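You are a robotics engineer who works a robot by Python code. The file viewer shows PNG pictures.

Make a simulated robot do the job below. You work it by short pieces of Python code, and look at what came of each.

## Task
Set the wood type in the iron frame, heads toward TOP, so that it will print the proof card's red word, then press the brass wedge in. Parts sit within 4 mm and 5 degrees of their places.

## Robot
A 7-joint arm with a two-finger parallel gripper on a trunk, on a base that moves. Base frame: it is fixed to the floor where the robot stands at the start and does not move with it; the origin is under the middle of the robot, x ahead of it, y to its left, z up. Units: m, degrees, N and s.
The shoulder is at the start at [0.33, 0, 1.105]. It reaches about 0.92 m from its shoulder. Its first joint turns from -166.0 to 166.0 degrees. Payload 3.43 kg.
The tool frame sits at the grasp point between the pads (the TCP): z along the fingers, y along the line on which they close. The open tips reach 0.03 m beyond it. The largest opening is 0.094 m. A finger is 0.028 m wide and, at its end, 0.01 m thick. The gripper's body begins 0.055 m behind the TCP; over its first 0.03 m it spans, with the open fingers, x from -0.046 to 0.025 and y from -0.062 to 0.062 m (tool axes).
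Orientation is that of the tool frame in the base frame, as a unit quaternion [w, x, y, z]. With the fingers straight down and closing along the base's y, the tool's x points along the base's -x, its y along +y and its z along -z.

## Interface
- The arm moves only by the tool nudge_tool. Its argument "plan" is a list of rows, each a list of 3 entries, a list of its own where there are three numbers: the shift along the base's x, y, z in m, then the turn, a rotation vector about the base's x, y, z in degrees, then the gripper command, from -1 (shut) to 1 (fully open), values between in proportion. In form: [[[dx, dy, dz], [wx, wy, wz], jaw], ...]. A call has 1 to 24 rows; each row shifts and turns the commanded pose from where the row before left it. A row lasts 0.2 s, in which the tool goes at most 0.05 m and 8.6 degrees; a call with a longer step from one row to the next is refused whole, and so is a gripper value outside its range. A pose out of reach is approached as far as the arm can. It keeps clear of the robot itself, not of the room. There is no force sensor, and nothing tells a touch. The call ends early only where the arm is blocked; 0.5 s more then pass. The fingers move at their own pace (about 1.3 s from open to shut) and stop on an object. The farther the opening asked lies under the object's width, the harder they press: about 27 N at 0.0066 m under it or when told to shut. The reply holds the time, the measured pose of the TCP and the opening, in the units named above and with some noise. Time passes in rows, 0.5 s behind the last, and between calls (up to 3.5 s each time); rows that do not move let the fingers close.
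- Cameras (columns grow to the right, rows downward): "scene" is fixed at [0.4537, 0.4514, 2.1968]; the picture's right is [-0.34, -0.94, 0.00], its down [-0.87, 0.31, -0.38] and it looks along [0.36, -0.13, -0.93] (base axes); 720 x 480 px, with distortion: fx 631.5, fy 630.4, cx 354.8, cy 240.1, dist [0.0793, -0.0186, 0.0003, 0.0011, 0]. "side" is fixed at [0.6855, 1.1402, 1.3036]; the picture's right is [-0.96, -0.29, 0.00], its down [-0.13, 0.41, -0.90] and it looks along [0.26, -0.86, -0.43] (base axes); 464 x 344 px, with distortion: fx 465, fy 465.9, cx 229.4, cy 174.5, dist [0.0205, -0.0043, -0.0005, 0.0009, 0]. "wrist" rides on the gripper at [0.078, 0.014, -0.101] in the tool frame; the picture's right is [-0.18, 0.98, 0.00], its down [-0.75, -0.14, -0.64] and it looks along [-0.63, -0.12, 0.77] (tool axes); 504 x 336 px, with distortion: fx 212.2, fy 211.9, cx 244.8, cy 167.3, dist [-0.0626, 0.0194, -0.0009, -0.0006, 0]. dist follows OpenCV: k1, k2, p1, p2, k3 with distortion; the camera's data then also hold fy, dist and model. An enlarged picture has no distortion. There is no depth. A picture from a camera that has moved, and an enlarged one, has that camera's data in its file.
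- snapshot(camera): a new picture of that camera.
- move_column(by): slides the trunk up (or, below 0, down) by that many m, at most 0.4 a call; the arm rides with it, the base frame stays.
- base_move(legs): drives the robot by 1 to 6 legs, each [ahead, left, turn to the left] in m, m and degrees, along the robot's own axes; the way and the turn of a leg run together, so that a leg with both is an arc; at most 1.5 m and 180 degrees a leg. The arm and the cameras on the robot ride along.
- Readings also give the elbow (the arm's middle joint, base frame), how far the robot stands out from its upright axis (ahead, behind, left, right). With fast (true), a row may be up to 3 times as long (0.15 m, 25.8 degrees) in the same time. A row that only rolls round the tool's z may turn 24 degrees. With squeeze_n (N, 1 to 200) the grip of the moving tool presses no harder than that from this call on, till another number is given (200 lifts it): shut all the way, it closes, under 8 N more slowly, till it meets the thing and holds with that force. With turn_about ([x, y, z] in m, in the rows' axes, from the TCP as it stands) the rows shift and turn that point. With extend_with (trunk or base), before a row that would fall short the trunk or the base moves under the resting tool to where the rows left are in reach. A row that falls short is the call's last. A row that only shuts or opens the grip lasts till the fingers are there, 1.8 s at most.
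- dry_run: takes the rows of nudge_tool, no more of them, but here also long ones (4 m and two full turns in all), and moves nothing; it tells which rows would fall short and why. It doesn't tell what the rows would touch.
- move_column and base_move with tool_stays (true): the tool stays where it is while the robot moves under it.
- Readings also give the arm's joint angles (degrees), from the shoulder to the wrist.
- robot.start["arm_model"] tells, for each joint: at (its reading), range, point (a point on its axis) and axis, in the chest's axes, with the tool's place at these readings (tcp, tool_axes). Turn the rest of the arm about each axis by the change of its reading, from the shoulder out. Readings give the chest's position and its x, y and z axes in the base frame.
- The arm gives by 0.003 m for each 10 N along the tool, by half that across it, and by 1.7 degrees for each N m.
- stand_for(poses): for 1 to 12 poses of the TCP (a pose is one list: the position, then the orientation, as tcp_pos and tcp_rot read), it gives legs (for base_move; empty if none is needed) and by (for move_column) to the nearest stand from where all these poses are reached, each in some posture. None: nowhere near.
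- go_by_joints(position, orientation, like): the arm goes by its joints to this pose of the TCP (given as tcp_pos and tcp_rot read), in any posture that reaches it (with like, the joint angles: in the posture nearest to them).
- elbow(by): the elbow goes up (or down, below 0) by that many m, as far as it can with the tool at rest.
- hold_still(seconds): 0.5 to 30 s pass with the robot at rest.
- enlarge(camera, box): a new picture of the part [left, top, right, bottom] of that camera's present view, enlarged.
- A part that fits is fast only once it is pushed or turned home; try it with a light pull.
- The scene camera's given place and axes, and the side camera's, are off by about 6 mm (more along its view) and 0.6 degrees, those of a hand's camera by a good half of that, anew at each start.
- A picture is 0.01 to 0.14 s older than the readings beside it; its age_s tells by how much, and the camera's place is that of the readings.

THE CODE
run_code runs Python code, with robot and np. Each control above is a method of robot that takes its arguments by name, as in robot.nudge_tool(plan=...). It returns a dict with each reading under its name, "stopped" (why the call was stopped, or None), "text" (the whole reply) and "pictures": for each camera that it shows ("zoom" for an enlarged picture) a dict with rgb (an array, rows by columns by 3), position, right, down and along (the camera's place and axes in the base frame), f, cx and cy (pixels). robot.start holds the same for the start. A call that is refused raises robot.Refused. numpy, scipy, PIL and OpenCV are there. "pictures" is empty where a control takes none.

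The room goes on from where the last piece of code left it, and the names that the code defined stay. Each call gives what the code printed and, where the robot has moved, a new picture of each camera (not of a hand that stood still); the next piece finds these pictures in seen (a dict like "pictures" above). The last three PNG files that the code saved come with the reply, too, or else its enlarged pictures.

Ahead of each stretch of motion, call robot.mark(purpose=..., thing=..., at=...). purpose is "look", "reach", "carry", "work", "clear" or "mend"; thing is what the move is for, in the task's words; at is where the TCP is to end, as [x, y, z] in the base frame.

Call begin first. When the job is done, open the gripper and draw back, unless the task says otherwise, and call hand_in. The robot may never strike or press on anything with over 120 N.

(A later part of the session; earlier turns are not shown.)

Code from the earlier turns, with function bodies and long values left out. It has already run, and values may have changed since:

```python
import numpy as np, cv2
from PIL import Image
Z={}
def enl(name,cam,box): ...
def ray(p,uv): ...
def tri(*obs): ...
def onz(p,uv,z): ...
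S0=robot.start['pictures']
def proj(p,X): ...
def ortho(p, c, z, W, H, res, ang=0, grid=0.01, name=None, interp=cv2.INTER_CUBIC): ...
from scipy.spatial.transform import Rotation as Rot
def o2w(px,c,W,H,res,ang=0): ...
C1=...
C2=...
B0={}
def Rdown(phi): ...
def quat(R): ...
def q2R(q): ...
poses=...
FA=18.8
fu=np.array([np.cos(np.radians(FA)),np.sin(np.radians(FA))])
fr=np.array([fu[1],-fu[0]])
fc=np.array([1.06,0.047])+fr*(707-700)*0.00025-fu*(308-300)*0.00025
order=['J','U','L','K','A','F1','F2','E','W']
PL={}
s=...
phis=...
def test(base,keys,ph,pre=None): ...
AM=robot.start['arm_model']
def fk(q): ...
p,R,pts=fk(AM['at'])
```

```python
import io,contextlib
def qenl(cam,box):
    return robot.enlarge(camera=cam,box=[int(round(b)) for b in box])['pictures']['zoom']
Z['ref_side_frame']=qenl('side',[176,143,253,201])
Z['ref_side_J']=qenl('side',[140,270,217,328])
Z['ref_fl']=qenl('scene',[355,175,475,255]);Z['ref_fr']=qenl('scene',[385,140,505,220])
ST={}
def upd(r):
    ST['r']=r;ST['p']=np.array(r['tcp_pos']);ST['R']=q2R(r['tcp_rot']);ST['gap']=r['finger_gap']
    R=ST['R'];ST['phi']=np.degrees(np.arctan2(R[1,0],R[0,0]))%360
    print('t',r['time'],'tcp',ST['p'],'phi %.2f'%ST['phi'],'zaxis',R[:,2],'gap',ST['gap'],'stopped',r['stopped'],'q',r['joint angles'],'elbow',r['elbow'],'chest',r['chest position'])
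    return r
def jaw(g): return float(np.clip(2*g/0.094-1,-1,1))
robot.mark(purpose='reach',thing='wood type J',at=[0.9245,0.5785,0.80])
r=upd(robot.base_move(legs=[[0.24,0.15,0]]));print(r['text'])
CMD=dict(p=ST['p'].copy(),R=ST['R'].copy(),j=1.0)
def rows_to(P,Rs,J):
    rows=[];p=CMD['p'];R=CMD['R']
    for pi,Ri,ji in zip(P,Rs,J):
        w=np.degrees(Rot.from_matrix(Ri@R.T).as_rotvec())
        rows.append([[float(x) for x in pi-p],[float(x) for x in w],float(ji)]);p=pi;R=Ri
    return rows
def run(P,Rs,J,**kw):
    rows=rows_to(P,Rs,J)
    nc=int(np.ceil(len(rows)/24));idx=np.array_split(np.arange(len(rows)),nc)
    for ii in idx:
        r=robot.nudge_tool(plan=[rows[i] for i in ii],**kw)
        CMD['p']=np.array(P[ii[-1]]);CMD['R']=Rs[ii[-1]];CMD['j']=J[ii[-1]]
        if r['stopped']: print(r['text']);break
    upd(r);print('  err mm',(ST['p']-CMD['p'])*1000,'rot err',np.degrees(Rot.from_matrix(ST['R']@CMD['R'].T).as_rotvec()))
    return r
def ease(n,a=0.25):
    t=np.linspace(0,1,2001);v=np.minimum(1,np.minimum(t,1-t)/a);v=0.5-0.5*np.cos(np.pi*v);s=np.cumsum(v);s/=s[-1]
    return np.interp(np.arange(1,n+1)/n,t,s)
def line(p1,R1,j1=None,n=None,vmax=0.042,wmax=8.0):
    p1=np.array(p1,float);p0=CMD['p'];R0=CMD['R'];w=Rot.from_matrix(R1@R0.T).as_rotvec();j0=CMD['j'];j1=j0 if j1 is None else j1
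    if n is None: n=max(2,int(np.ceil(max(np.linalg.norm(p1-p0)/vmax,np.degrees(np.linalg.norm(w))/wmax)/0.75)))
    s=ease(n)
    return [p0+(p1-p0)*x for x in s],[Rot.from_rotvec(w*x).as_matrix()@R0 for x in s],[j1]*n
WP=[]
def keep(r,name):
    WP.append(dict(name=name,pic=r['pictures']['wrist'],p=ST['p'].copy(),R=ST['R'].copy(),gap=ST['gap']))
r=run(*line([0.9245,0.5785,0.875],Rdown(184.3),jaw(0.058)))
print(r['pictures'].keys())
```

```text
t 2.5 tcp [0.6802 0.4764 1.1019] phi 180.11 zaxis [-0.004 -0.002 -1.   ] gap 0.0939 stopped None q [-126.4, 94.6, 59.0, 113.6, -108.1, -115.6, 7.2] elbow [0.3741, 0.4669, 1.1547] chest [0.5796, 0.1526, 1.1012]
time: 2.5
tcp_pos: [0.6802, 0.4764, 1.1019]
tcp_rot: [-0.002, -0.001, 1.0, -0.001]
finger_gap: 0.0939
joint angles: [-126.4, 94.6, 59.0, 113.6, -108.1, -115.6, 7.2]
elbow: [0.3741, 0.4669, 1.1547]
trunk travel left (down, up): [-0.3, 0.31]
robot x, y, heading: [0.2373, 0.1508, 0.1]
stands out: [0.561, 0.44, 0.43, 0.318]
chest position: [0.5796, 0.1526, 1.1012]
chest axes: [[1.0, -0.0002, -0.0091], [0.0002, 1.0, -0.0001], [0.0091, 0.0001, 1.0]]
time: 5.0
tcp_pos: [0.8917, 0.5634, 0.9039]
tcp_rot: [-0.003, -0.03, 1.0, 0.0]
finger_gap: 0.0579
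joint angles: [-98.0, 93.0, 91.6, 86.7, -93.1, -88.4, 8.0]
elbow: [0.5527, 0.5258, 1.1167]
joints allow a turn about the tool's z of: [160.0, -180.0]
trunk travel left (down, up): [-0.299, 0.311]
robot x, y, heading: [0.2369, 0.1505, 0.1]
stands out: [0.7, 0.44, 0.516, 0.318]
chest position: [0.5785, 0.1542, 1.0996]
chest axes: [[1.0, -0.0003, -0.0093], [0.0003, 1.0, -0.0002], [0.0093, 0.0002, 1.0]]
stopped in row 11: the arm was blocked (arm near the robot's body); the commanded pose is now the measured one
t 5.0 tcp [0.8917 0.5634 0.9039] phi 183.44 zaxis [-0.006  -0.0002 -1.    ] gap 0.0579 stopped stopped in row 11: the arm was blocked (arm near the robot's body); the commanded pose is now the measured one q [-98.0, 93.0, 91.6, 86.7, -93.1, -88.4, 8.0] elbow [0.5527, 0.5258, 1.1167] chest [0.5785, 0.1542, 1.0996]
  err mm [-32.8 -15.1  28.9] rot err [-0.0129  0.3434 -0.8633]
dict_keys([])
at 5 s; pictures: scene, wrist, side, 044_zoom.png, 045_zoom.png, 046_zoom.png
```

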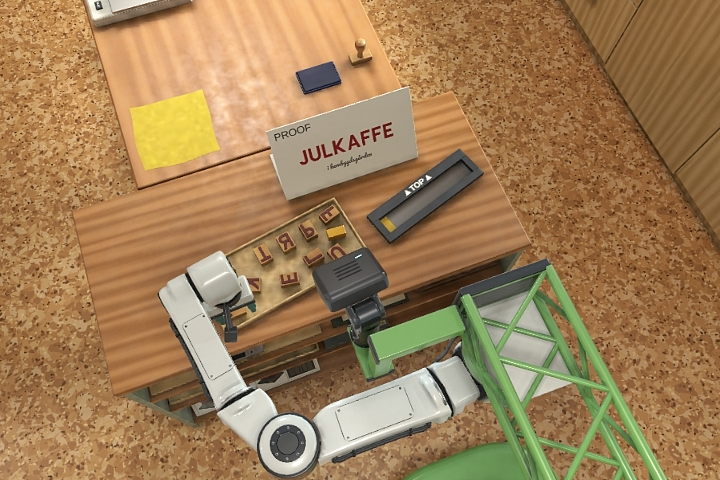

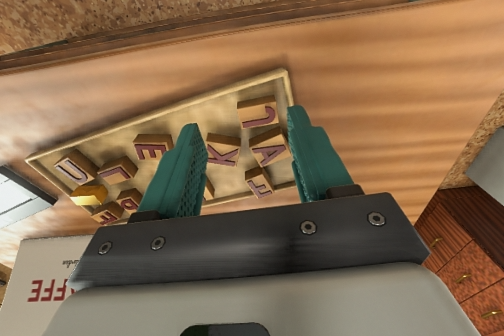

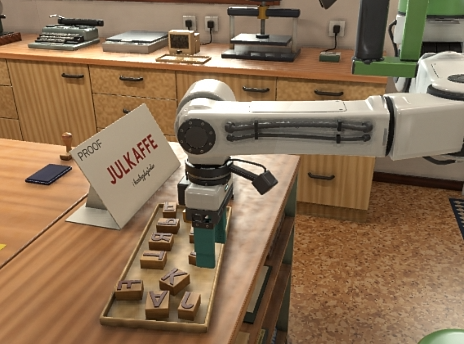

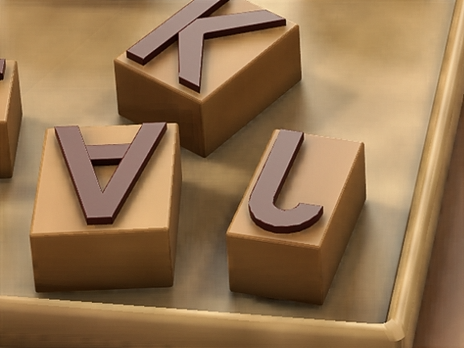

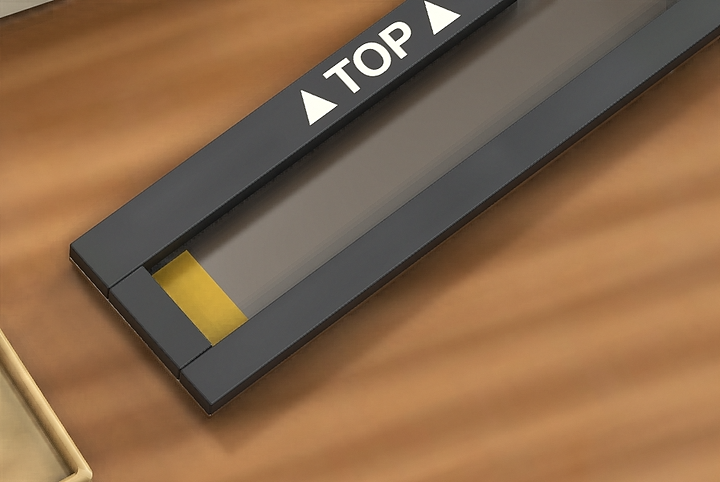

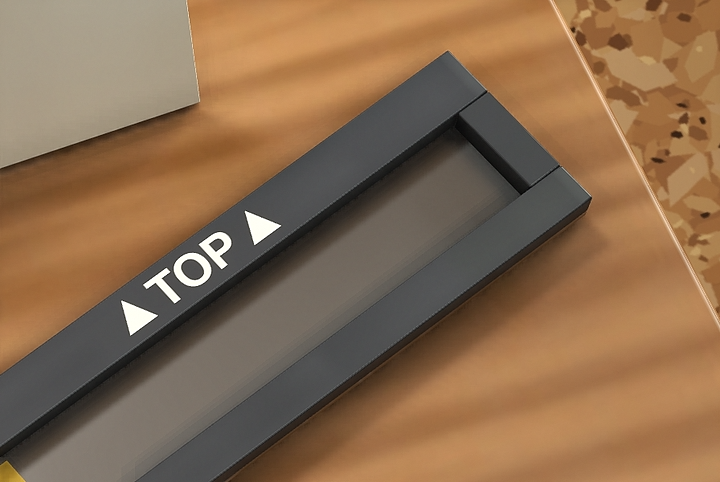

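```python
CMD['p']=ST['p'].copy();CMD['R']=ST['R'].copy();CMD['j']=jaw(0.058)
print(robot.dry_run(plan=rows_to(*line([0.9245,0.5785,0.85],Rdown(184.3),jaw(0.058))))['text'])
def seq(L):
    cur=CMD['p'];cp=ST['phi'];rows=[]
    for p,f in L:
        p=np.array(p);n=2 if abs(f-cp)>170 else 1
        for i in range(n): rows.append([list(map(float,(p-cur)/n)),[0,0,float(f-cp)/n],0.2])
        cur=p;cp=f
    return robot.dry_run(plan=rows)['text']
def pk(k,z=0.8): return (np.r_[B0[k]['c'],z],phis[k][0])
def pl(k,z=0.8): return (np.r_[fc+fr*PL[k],z],phis[k][1])
print(seq([pk('J',.85),pk('J'),pk('J',.85),pl('J',.85),pl('J'),pl('J',.85),pk('U',.85),pk('U'),pl('U',.85),pk('L'),pl('L')]))
print(seq([pk('J',.85),pl('L',.85),pk('K',.85),pk('K'),pl('K'),pk('A'),pl('A')]))
print(seq([pk('J',.85),pl('A',.85),pk('F1',.85),pk('F1'),pl('F1'),pk('F2'),pl('F2'),pk('E'),pl('E')]))
w=robot.snapshot(camera='wrist')['pictures']['wrist']
WP.append(dict(name='h0',pic=w,p=ST['p'].copy(),R=ST['R'].copy(),gap=ST['gap']))
print({k:v for k,v in w.items() if k!='rgb'})
enl('h0a','wrist',[190,70,330,205])
enl('h0b','wrist',[20,110,190,225])
enl('h0s','side',[160,190,250,280])
```

```text
every row is in reach
every row is in reach
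every row is in reach
every row is in reach
{'position': array([0.8123, 0.573 , 1.0056]), 'right': array([0.1255, 0.9921, 0.    ]), 'down': array([ 0.7636, -0.0966,  0.6383]), 'along': array([ 0.6333, -0.0801, -0.7697]), 'f': 212.2, 'cx': 244.8, 'cy': 167.3, 'fy': 211.9, 'dist': array([-0.0626,  0.0194, -0.0009, -0.0006,  0.    ]), 'model': 'radial', 'age_s': 0.04}
h0a (332, 504, 3) {'position': array([0.8123, 0.573 , 1.0056]), 'right': array([0.1255, 0.9921, 0.    ]), 'down': array([ 0.7636, -0.0966,  0.6383]), 'along': array([ 0.6333, -0.0801, -0.7697]), 'f': 511.3, 'cx': 214.0, 'cy': 239.5, 'age_s': 0.04}
h0b (332, 504, 3) {'position': array([0.8123, 0.573 , 1.0056]), 'right': array([0.1255, 0.9921, 0.    ]), 'down': array([ 0.7636, -0.0966,  0.6383]), 'along': array([ 0.6333, -0.0801, -0.7697]), 'f': 582.2, 'cx': 651.1, 'cy': 164.3, 'age_s': 0.04}
h0s (348, 464, 3) {'position': array([0.6855, 1.1402, 1.3036]), 'right': array([-0.9565, -0.2917,  0.    ]), 'down': array([-0.1266,  0.415 , -0.901 ]), 'along': array([ 0.2628, -0.8618, -0.4339]), 'f': 1803.6, 'cx': 326.6, 'cy': -60.2, 'age_s': 0.097}
at 5 s; pictures: scene, wrist, side, h0a.png, h0b.png, h0s.png
```

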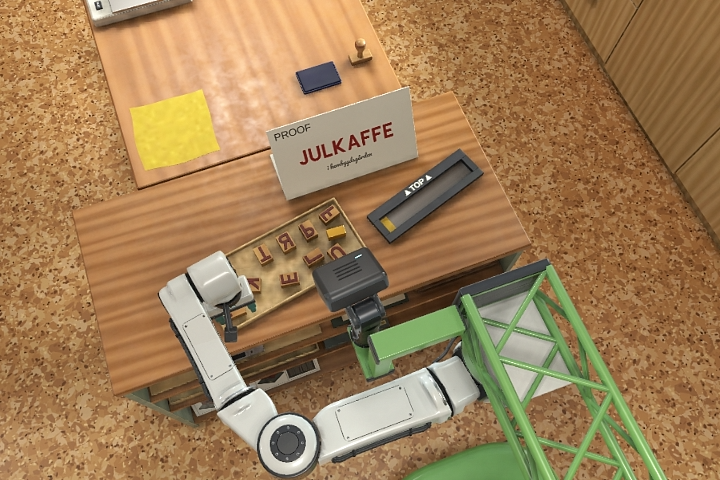

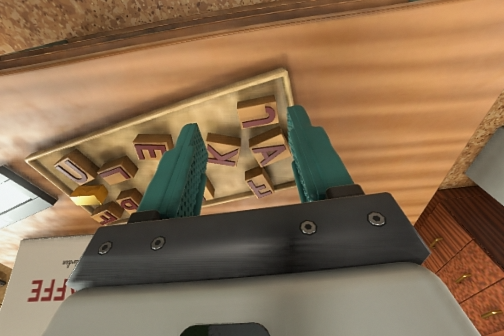

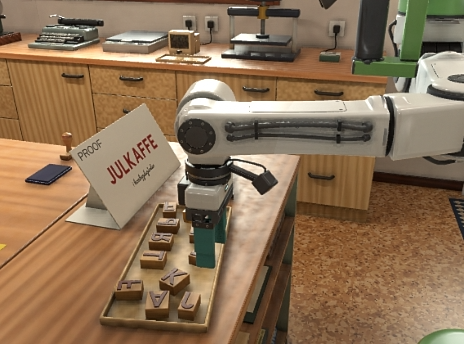

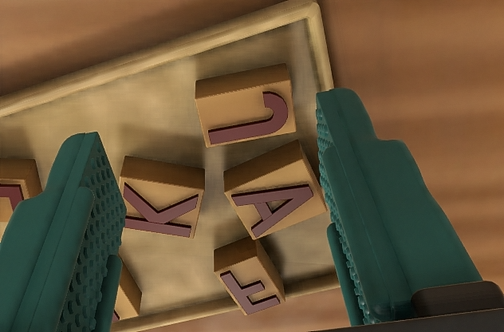

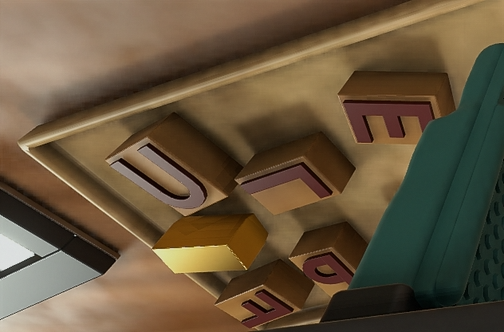

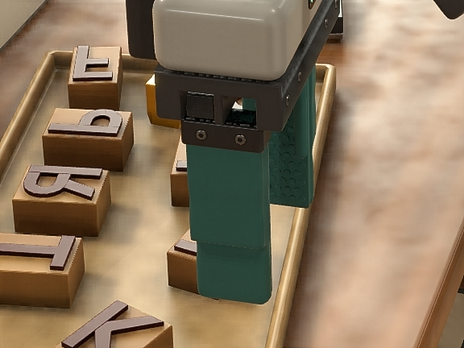

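```python
Z['h0c']=qenl('wrist',[215,80,299,136]);Z['h0d']=qenl('wrist',[200,125,305,205])
def up2(p,name,s=2):
    Image.fromarray(cv2.resize(p['rgb'],None,fx=s,fy=s,interpolation=cv2.INTER_CUBIC)).save(name+'.png')
ortho(Z['h0a'],(0.99,0.53),0.779,1000,1000,0.0002,name='o1',grid=0)
ortho(Z['h0b'],(1.03,0.36),0.780,1200,1000,0.0002,name='o2',grid=0)
up2(Z['h0c'],'o3')
```

```text
at 5 s; pictures: o1.png, o2.png, o3.png
```

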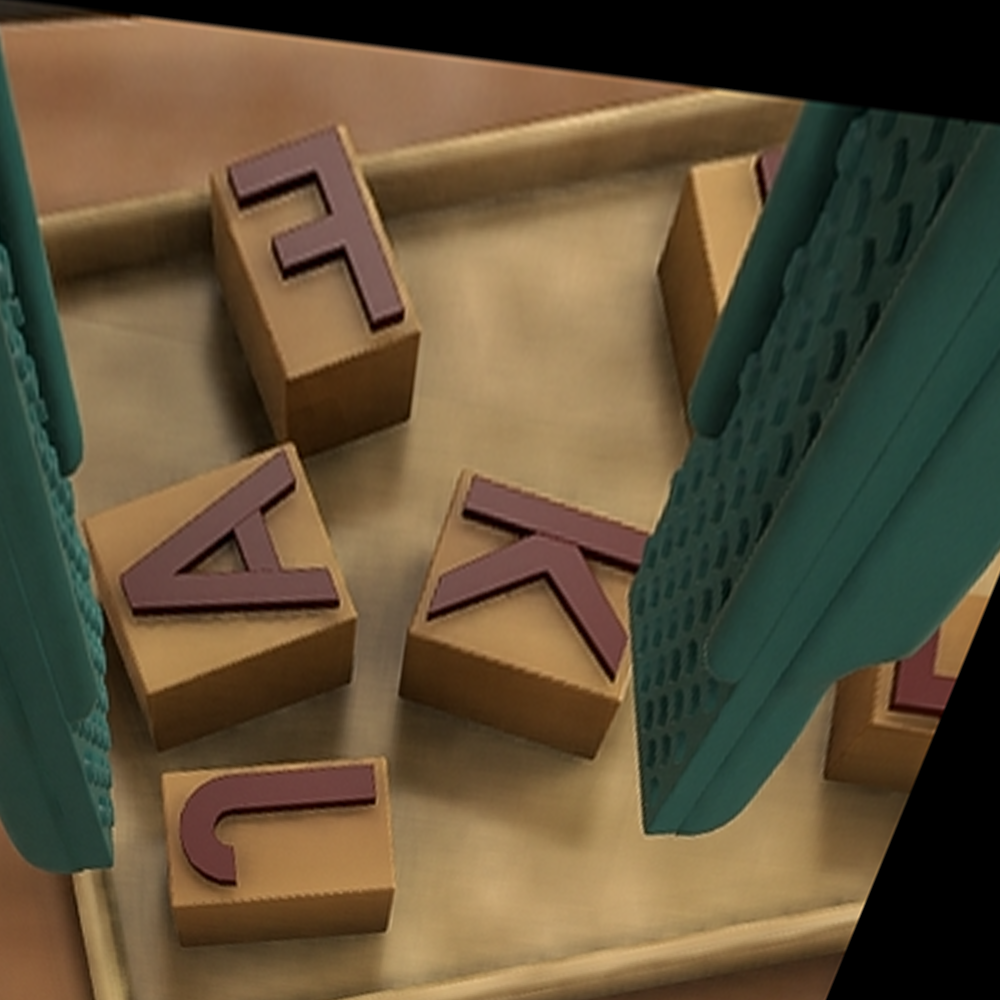

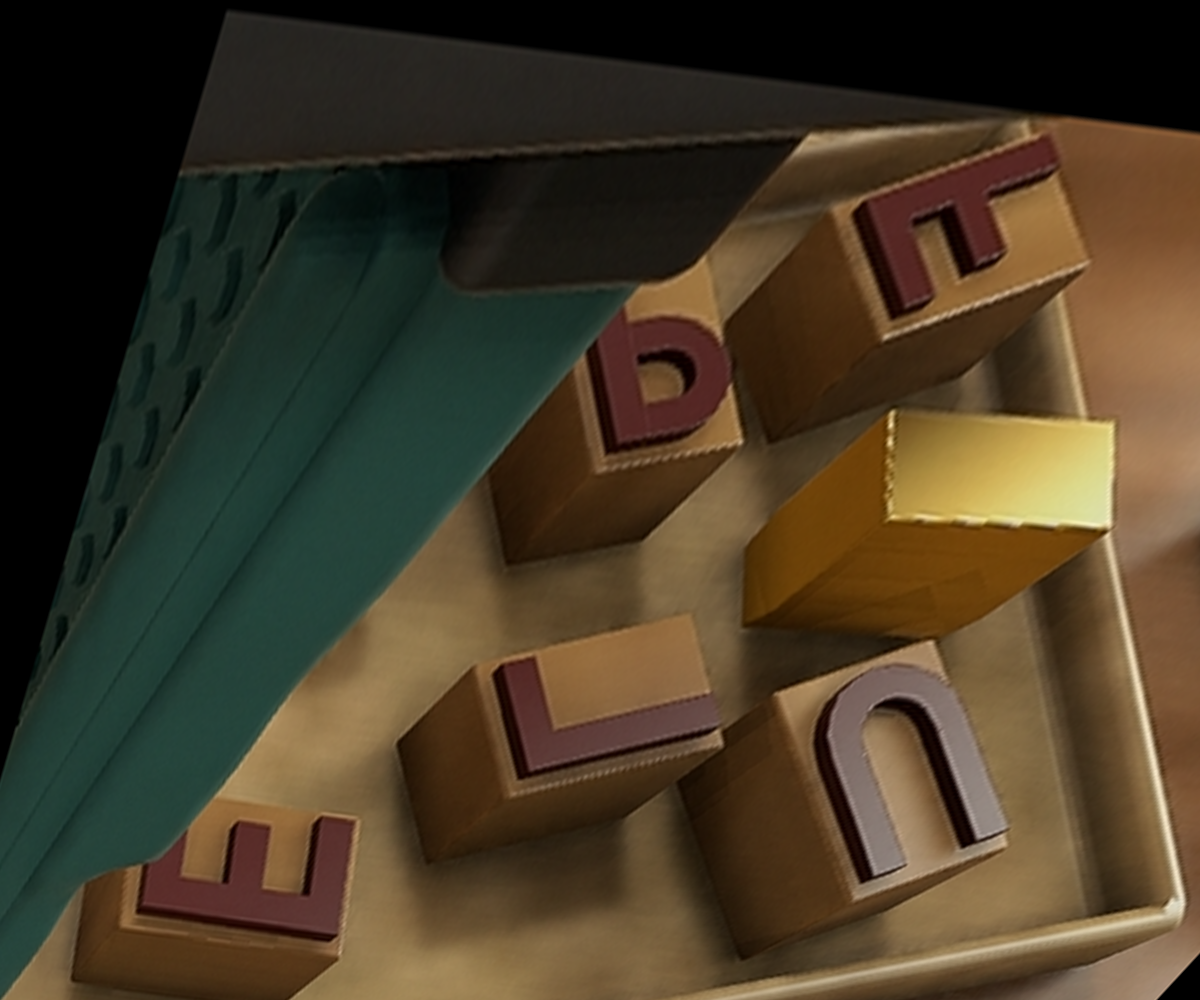

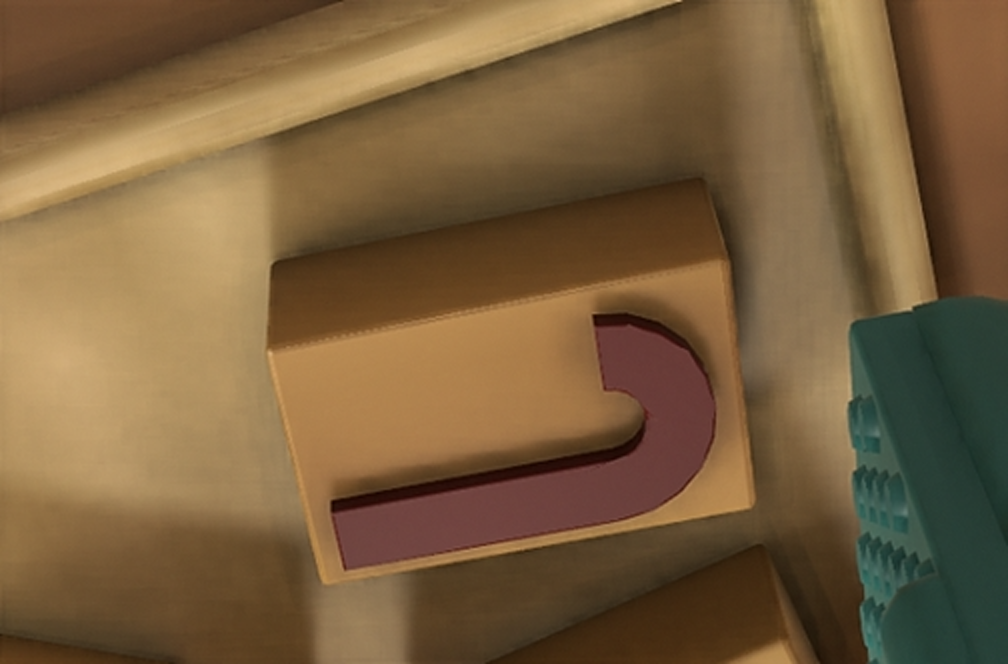

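```python
robot.mark(purpose='reach',thing='wood type J',at=[0.9235,0.574,0.805])
r=run(*line([0.9235,0.574,0.835],Rdown(184.2),jaw(0.058),n=5))
def grab(name,boxes):
    w=robot.snapshot(camera='wrist')['pictures']['wrist']
    d=dict(name=name,pic=w,p=ST['p'].copy(),R=ST['R'].copy(),gap=ST['gap'],z=[qenl('wrist',b) for b in boxes])
    WP.append(d);return d
d=grab('h1',[[185,95,311,179],[185,140,311,224],[20,110,190,225]])
print(d['pic']['position'],d['pic']['along'])
ortho(d['z'][0],(0.95,0.56),0.783,800,800,0.0002,name='o1',grid=0)
ortho(d['z'][1],(0.99,0.56),0.783,800,800,0.0002,name='o2',grid=0)
Z['h1s']=qenl('side',[140,262,225,326]);up2(Z['h1s'],'o3')
```

```text
t 7.0 tcp [0.9219 0.5743 0.8369] phi 183.78 zaxis [ 0.0039  0.0021 -1.    ] gap 0.0579 stopped None q [-93.1, 87.0, 95.1, 79.4, -88.0, -83.6, 9.5] elbow [0.5868, 0.5232, 1.081] chest [0.5787, 0.1524, 1.1012]
  err mm [-1.6  0.3  1.9] rot err [ 0.123  -0.2249 -0.4161]
[0.8405 0.584  0.937 ] [ 0.6405 -0.074  -0.7644]
at 7 s; pictures: scene, wrist, side, o1.png, o2.png, o3.png
```

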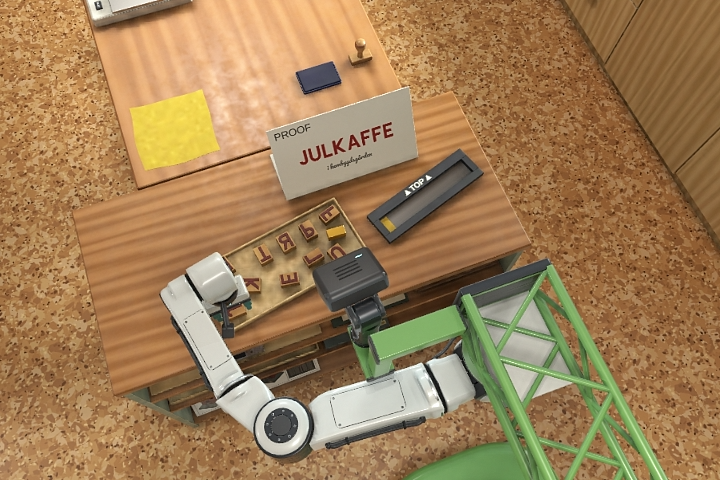

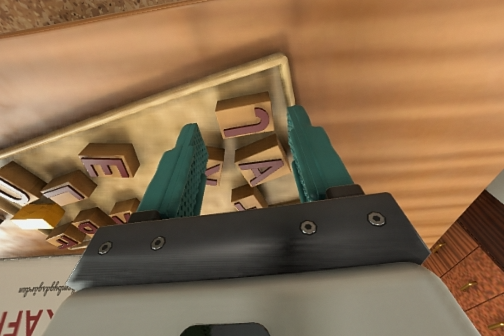

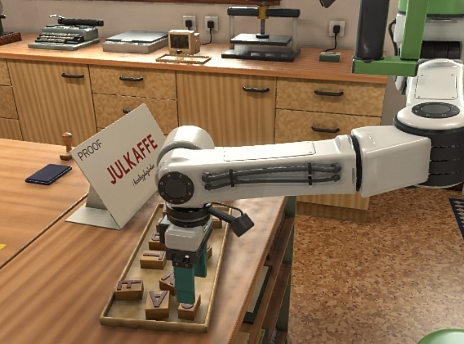

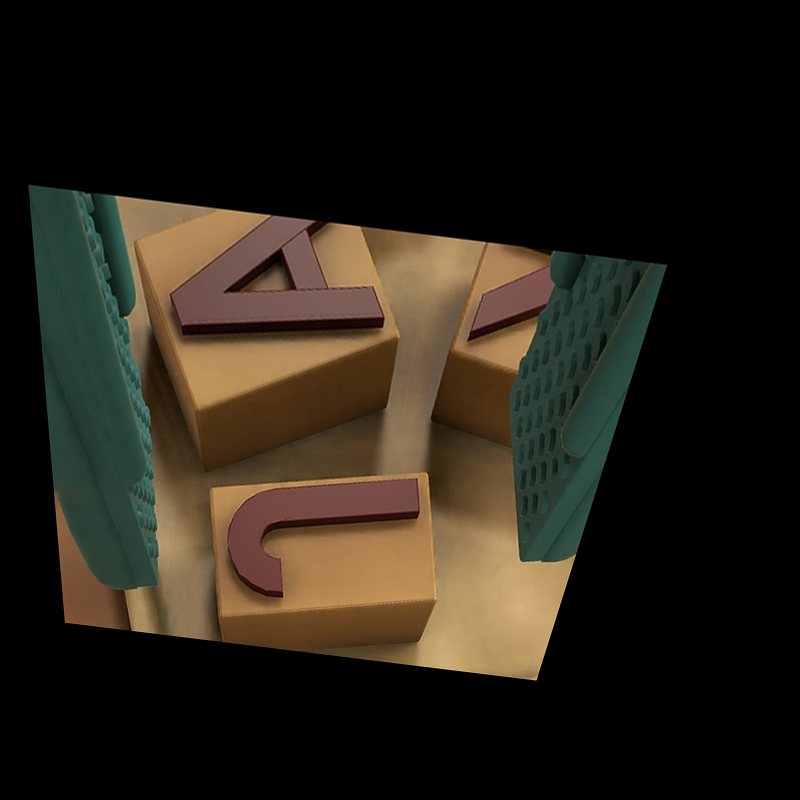

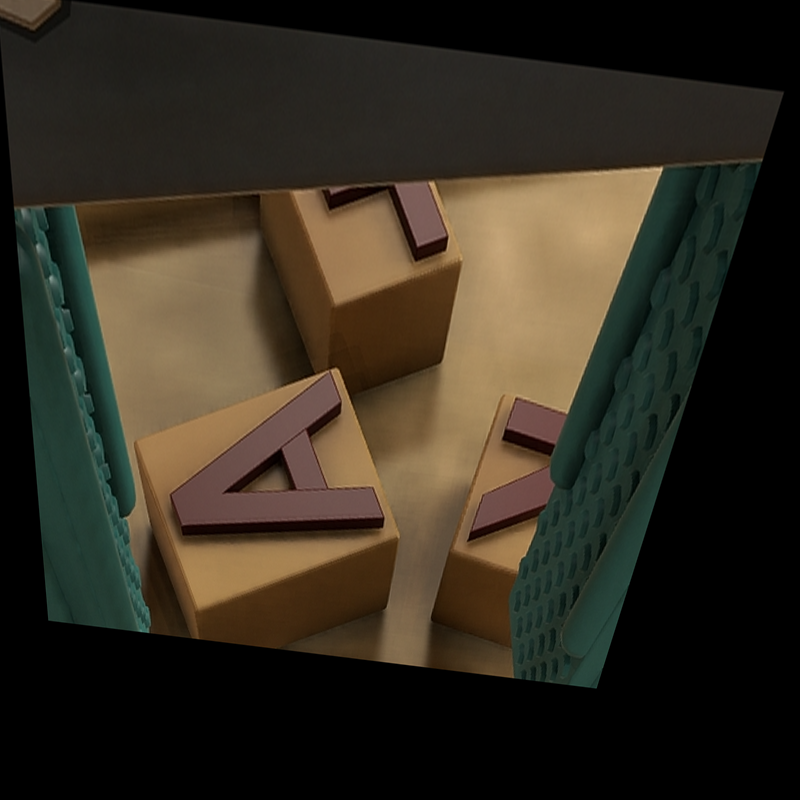

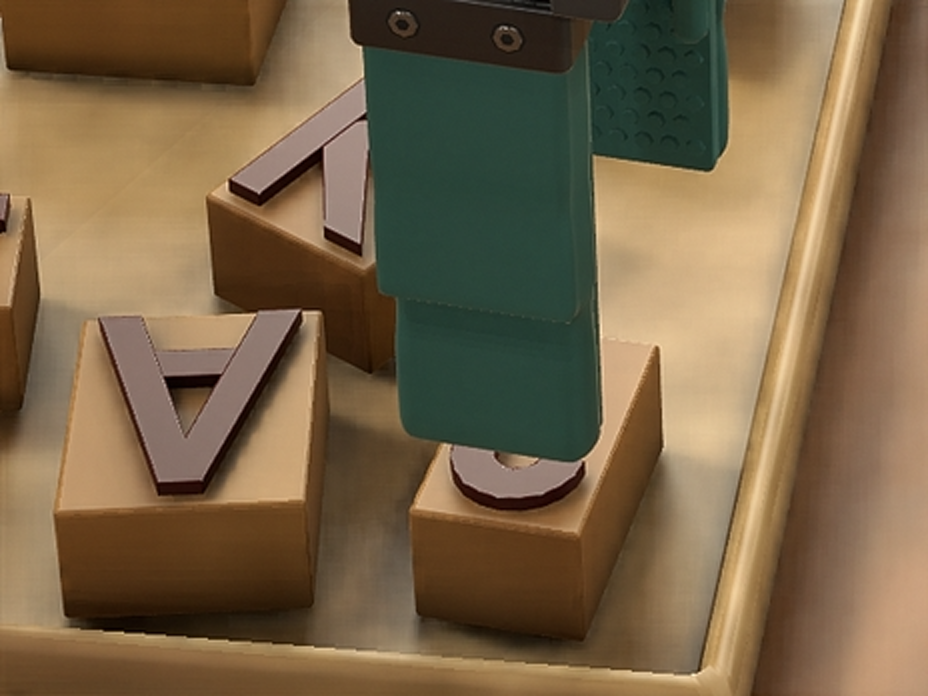

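```python
print('seen',seen['wrist']['position'],seen['wrist']['along'],seen['wrist']['right'])
print(WP[-1]['pic']['position'],WP[-1]['pic']['along'],WP[-1]['pic']['right'])
w2=robot.snapshot(camera='wrist')['pictures']['wrist'];print(w2['position'],w2['along'],w2['right'])
def camR(p):
    M=np.column_stack([p['right'],p['down'],p['along']]);U,_,Vt=np.linalg.svd(M);return U@Vt
for d in [dict(pic=S0['wrist'],p=np.array(robot.start['tcp_pos']),R=q2R(robot.start['tcp_rot']))]+WP:
    print(d['R'].T@(d['pic']['position']-d['p']), (d['R'].T@camR(d['pic'])).T.ravel())
Z['fL']=qenl('wrist',[145,115,229,171]);Z['fR']=qenl('wrist',[255,100,339,156])
up2(Z['fL'],'o1');up2(Z['fR'],'o2')
```

```text
seen [0.8405 0.584  0.937 ] [ 0.6405 -0.074  -0.7644] [0.1201 0.9927 0.0045]
[0.8405 0.584  0.937 ] [ 0.6405 -0.074  -0.7644] [0.1201 0.9927 0.0045]
[0.8405 0.584  0.937 ] [ 0.6405 -0.074  -0.7644] [0.1201 0.9927 0.0045]
[ 0.0801  0.0164 -0.1005] [-0.1847  0.9828 -0.0017 -0.7538 -0.1428 -0.6413 -0.6306 -0.1172  0.7672]
[ 0.0793  0.0144 -0.1012] [-0.1847  0.9828 -0.0009 -0.7526 -0.1421 -0.6429 -0.632  -0.1181  0.7659]
[ 0.0802  0.0152 -0.1004] [-0.1854  0.9827 -0.0019 -0.7533 -0.1433 -0.6419 -0.6311 -0.1175  0.7668]
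at 7 s; pictures: o1.png, o2.png
```

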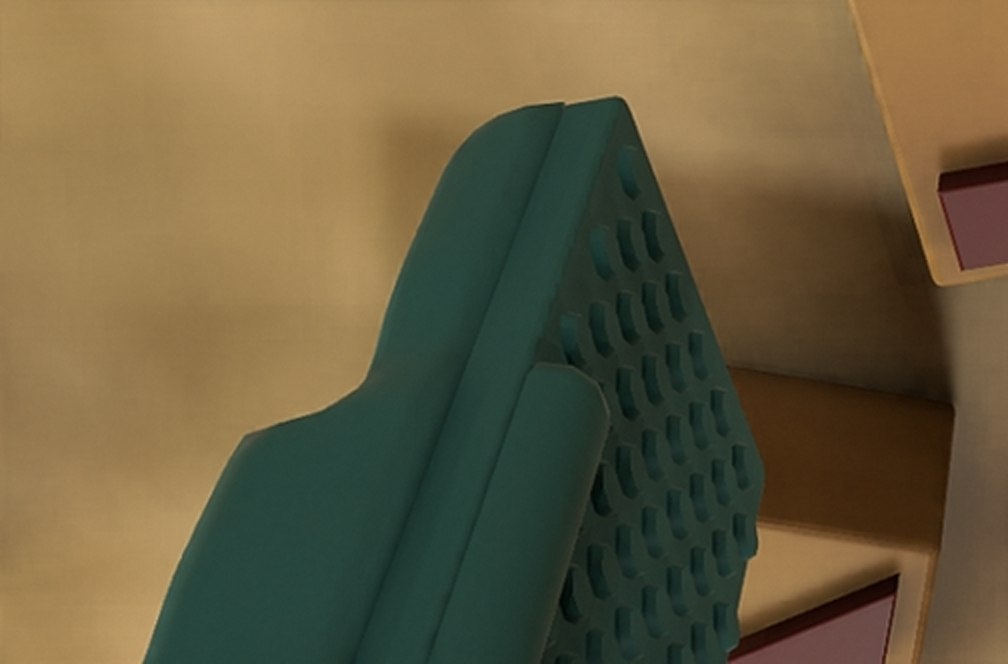

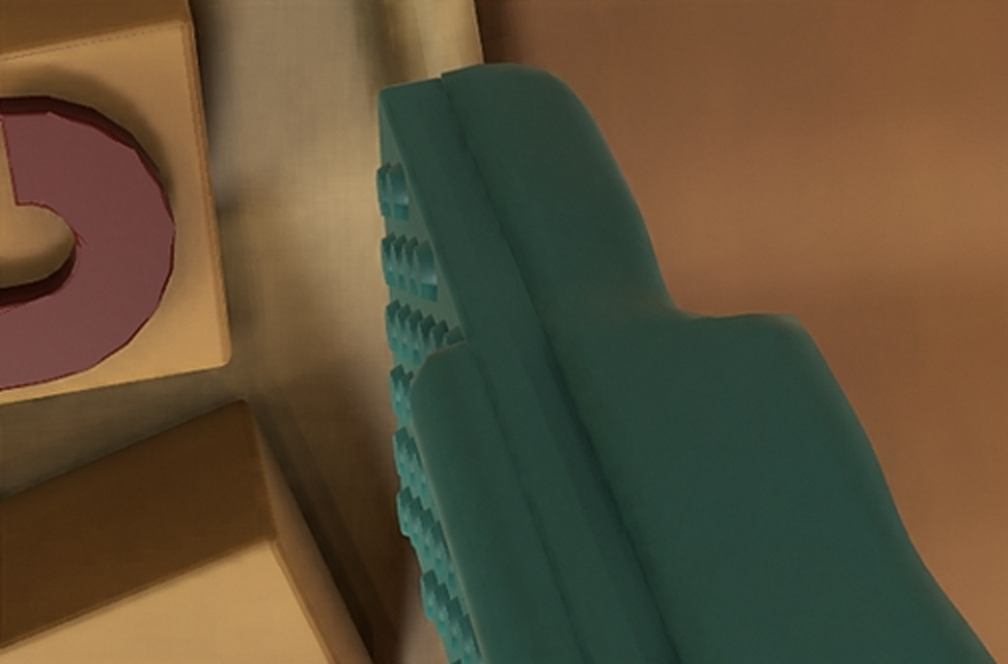

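```python
from scipy.optimize import least_squares
def o2px(p,px,c,z,W,H,res,ang=0):
    w=o2w([px],c,W,H,res,ang)[0];return proj(p,np.r_[w,z])
OBS=[] # (view, pic, uv, kind, key, idx, level)
def addo(view,p,geo,D):
    for k,dd in D.items():
        for (i,lv),px in dd.items():
            uv=o2px(p,px,*geo) if not np.isscalar(geo) else (np.array(px,float)+0.5)/geo-0.5
            OBS.append((view,p,uv,k,i,lv))
T=lambda *a:{(i,1):x for i,x in enumerate(a) if x is not None}
addo('scene',Z['t1'],((0.99,0.53),0.779,1000,1000,0.0002),{k:T(*v) for k,v in C1.items()})
addo('scene',Z['t1'],((0.99,0.53),0.779,1000,1000,0.0002),dict(F1={(2,0):(401,369),(3,0):(273,416)},A={(0,0):(137,726),(3,0):(341,649)},K={(0,0):(392,665),(3,0):(599,732)},J={(1,0):(380,916),(2,0):(163,933)}))
addo('scene',Z['t2'],((1.03,0.36),0.780,1200,1000,0.0002),{k:T(*v) for k,v in C2.items() if k not in 'RP'})
addo('h0',Z['h0a'],((0.99,0.53),0.779,1000,1000,0.0002),dict(
 F1={**T((209,175),(344,125),(420,331),(287,379)),(2,0):(409,417)},A={**T((148,697),(83,519),(291,442),(356,618)),(0,0):(160,750),(3,0):(351,679)},
 K={**T((409,634),(464,470),None,(618,700)),(0,0):(399,693),(3,0):(594,758)},J={**T((386,758),(395,888),(172,905),(162,773)),(1,0):(387,931),(2,0):(181,946)}))
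addo('h0',Z['h0b'],((1.03,0.36),0.780,1200,1000,0.0002),dict(
 L={**T((692,614),(724,746),(509,798),(476,665)),(2,0):(427,863),(3,0):(397,743)},U={**T((1007,848),(853,903),(776,693),(933,640)),(1,0):(742,958),(2,0):(679,782)},
 F2={**T((882,340),(833,207),None,(1090,262)),(0,0):(770,443),(1,0):(724,326)},W=T((888,520),(892,410),(1116,420),(1112,530)),E={**T((360,817),(340,957),(120,925)),(2,0):(72,980)}))
h1=WP[1]
addo('h1',h1['z'][0],((0.95,0.56),0.783,800,800,0.0002),dict(J={**T((428,472),(437,600),(219,616),(210,487)),(1,0):(419,641)},A={**T((198,411),(134,241),None,(399,335)),(0,0):(206,470),(3,0):(386,407)},K={(0,1):(450,351),(0,0):(431,420)}))
addo('h1',h1['z'][1],((0.99,0.56),0.783,800,800,0.0002),dict(A={(2,1):(336,368)},K={(1,1):(503,394)},F1={(2,1):(461,259),(3,1):(331,306),(2,0):(442,361)}))
addo('side',Z['h1s'],2,dict(A={**T((304,505),(55,511),(85,321),(322,311)),(0,0):(311,605),(1,0):(65,616)},J={**T(None,(659,345),(580,534),(411,513)),(1,0):(662,447),(2,0):(584,639),(3,0):(416,613)},K={(1,1):(207,197),(1,0):(214,296),(0,0):(371,372)}))
addo('side',Z['wedge_s'],1,dict(W=T((205,179),(138,166),(198,98),(263,109)),U={(1,1):(439,237),(2,1):(282,240),(3,1):(284,179),(0,1):(436,176),(1,0):(441,297)},F2={(3,1):(89,94)}))
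# fingertip corners: (view,pic,uv,sx,sy,handview)
FOBS=[('h1',Z['fL'],np.array([620,94])/2,1,-1,'h1'),('h1',Z['fL'],np.array([767,477])/2,-1,-1,'h1'),('h1',Z['fR'],np.array([379,87])/2,1,1,'h1'),
      ('side',Z['h1s'],np.array([713,172])/2,1,-1,'h1'),('side',Z['h0s'],np.array([309,208]),1,-1,'h0'),
      ('w0',Z['w0'],np.array([152,85.]),1,-1,'w0'),('w0',Z['w0'],np.array([333,52.]),1,1,'w0')]
CT0=np.array([0.0799,0.0153,-0.1007]);CR0=Rot.from_matrix(np.array([[-0.1849,0.9828,-0.0015],[-0.7532,-0.1427,-0.6420],[-0.6312,-0.1176,0.7666]]).T).as_matrix()
def hand_of(pic):
    R=camR(pic)@CR0.T;return np.array(pic['position'])-R@CT0,R
HV={'h0':(hand_of(WP[0]['pic']),WP[0]['gap']),'h1':(hand_of(WP[1]['pic']),WP[1]['gap']),'w0':(hand_of(S0['wrist']),0.0939)}
names=['J','U','L','K','A','F1','F2','E','W']
def corners(c,ang,L,w):
    a=np.radians(ang);h=np.array([np.cos(a),np.sin(a)]);l=np.array([-h[1],h[0]])
    return np.array([c+h*L/2+l*w/2,c+h*L/2-l*w/2,c-h*L/2-l*w/2,c-h*L/2+l*w/2])
PR={}
def par(n,v,s): PR[n]=(np.atleast_1d(np.array(v,float)),np.broadcast_to(np.array(s,float),np.atleast_1d(v).shape))
for c in('scene','side'): par(c,np.zeros(6),[.005]*3+[.007]*3)
par('wrist',np.zeros(6),[.003]*3+[.004]*3)
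for v in HV: par(v,np.zeros(6),[.0005]*3+[.002]*3)
for k in names: par(k,[*B0[k]['c'],B0[k]['ang'],B0[k]['w']],[.05,.05,10,.01])
par('g',[0.044,0.759,0.022,0.0435,0.026],[.002,.05,.01,.005,.01]);par('fin',[0.0125,0.0004,0.03],[.002,.0004,.0005])
def unpack(x,PR):
    o={};i=0
    for n,(v,s) in PR.items(): o[n]=v+x[i:i+len(v)]*s;i+=len(v)
    return o
rv=lambda w:Rot.from_rotvec(w).as_matrix()
def handp(o,v):
    (p,R),g=HV[v];return p+o[v][:3],rv(o[v][3:])@R,g
def campose(o,view,pic):
    if view in('scene','side'): return np.array(pic['position'])+o[view][:3],rv(o[view][3:])@camR(pic)
    p,R,g=handp(o,view);return p+R@(CT0+o['wrist'][:3]),R@rv(o['wrist'][3:])@CR0
def pj(pos,R,pic,X):
    d=(X-pos)@R;return np.stack([pic['f']*d[...,0]/d[...,2]+pic['cx'],pic['f']*d[...,1]/d[...,2]+pic['cy']],-1),d[...,2]
def resid(x,show=False):
    o=unpack(x,PR);g=o['g'];res=[];cache={}
    for view,pic,uv,k,i,lv in OBS:
        if view not in cache: cache[view]=campose(o,view,pic)
        b=o[k];X=np.r_[corners(b[:2],b[2],g[3] if k=='W' else g[0],b[3])[i],g[1]+lv*(g[4] if k=='W' else g[2])]
        q,d=pj(*cache[view],pic,X);e=(q-uv)*d/pic['f'];res+=list(e/0.0003)
        if show and np.linalg.norm(e)>0.0006: print(view,k,i,lv,e*1000)
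    for view,pic,uv,sx,sy,hv in FOBS:
        p,R,gp=handp(o,hv);f=o['fin'];X=p+R@np.array([sx*f[0],sy*(gp/2+f[1]),f[2]])
        q,d=pj(*campose(o,view,pic),pic,X);e=(q-uv)*d/pic['f'];res+=list(e/(0.0005 if view=='w0' else 0.0003))
        if show: print('fin',view,sx,sy,e*1000)
    return np.r_[res,x]
n=sum(len(v) for v,s in PR.values())
sol=least_squares(resid,np.zeros(n),loss='soft_l1',f_scale=2)
resid(sol.x,True);O=unpack(sol.x,PR);cov=np.linalg.inv(sol.jac.T@sol.jac);SD={k:v-PR[k][0] for k,v in unpack(np.sqrt(np.diag(cov)),PR).items()}
for k in O: print(k,O[k],'+-',SD[k])
print(HV['h1'][0][0],HV['h0'][0][0])
```

```text
h0 U 2 0 [2.7983 2.163 ]
side F2 3 1 [-0.7065 -0.3581]
fin h1 1 -1 [ 0.2127 -0.0409]
fin h1 -1 -1 [-0.0348  0.0313]
fin h1 1 1 [-0.2448  0.097 ]
fin side 1 -1 [0.2994 0.0185]
fin side 1 -1 [-0.6626 -0.0427]
fin w0 1 -1 [-0.4695 -0.6215]
fin w0 1 1 [ 0.4642 -0.0242]
scene [ 0.0044 -0.0011  0.0007 -0.0008  0.0008 -0.0052] +- [0.0042 0.0038 0.0042 0.0025 0.0028 0.0027]
side [ 0.0017  0.0009  0.0014 -0.0028 -0.0004 -0.0021] +- [0.0022 0.0019 0.0022 0.0016 0.002  0.0028]
wrist [-0.0047 -0.0017  0.0043 -0.0018 -0.0085 -0.0019] +- [0.0005 0.0004 0.0009 0.002  0.0023 0.0026]
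h0 [-0.0005  0.0002 -0.0004  0.0011 -0.0002  0.    ] +- [0.0004 0.0004 0.0004 0.0018 0.0017 0.0016]
h1 [ 0.0004 -0.0002  0.0004 -0.0007 -0.0012  0.0008] +- [0.0004 0.0004 0.0004 0.0019 0.0018 0.0017]
w0 [ 0.  0.  0.  0. -0. -0.] +- [0.0005 0.0005 0.0005 0.002  0.002  0.002 ]
J [  0.9291   0.574  -85.7216   0.0263] +- [0.0006 0.0004 0.224  0.0002]
U [   0.9816    0.3031 -160.791     0.0334] +- [0.001  0.001  0.2642 0.0003]
L [  0.9945   0.361  -76.6478   0.0273] +- [0.0009 0.0008 0.2828 0.0002]
K [ 0.978   0.5219 71.7263  0.0342] +- [0.0007 0.0005 0.2505 0.0002]
A [  0.9816   0.5858 110.3448   0.0372] +- [0.0007 0.0005 0.2143 0.0002]
F1 [ 1.0448  0.5669 20.2531  0.0282] +- [0.0008 0.0006 0.2719 0.0002]
F2 [  1.0887   0.2886 109.6909   0.0281] +- [0.0012 0.0011 0.3144 0.0002]
E [  0.9615   0.4324 -98.328    0.0281] +- [0.0007 0.0006 0.3013 0.0003]
W [ 1.0357  0.2886 87.6379  0.0212] +- [0.0011 0.0011 0.2964 0.0002]
g [0.0442 0.757  0.0201 0.0434 0.0262] +- [0.0001 0.0009 0.0001 0.0003 0.0002]
fin [0.0139 0.0007 0.0299] +- [0.0002 0.0002 0.0005]
[0.9216 0.5742 0.8366] [0.8925 0.5624 0.9045]
at 7 s; pictures: none, as the robot has not moved
```

```python
def cal(pic,cam,o=None):
    o=o or O;q=dict(pic)
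    if cam=='wrist':
        p,R=hand_of(pic);pos=p+R@(CT0+o['wrist'][:3]);Rc=R@rv(o['wrist'][3:])@CR0
    else: pos,Rc=campose(o,cam,pic)
    q.update(position=pos,right=Rc[:,0],down=Rc[:,1],along=Rc[:,2]);return q
up2(Z['ref_side_frame'],'o1',3)
im=cv2.resize(Z['ref_fr']['rgb'][30:260,380:620],None,fx=4,fy=4,interpolation=cv2.INTER_CUBIC);im=(255*(im/255.)**0.6).astype(np.uint8);Image.fromarray(im).save('o2.png')
im=cv2.resize(Z['ref_fl']['rgb'][200:440,50:290],None,fx=4,fy=4,interpolation=cv2.INTER_CUBIC);im=(255*(im/255.)**0.6).astype(np.uint8);Image.fromarray(im).save('o3.png')
```

```text
at 7 s; pictures: o1.png, o2.png, o3.png
```

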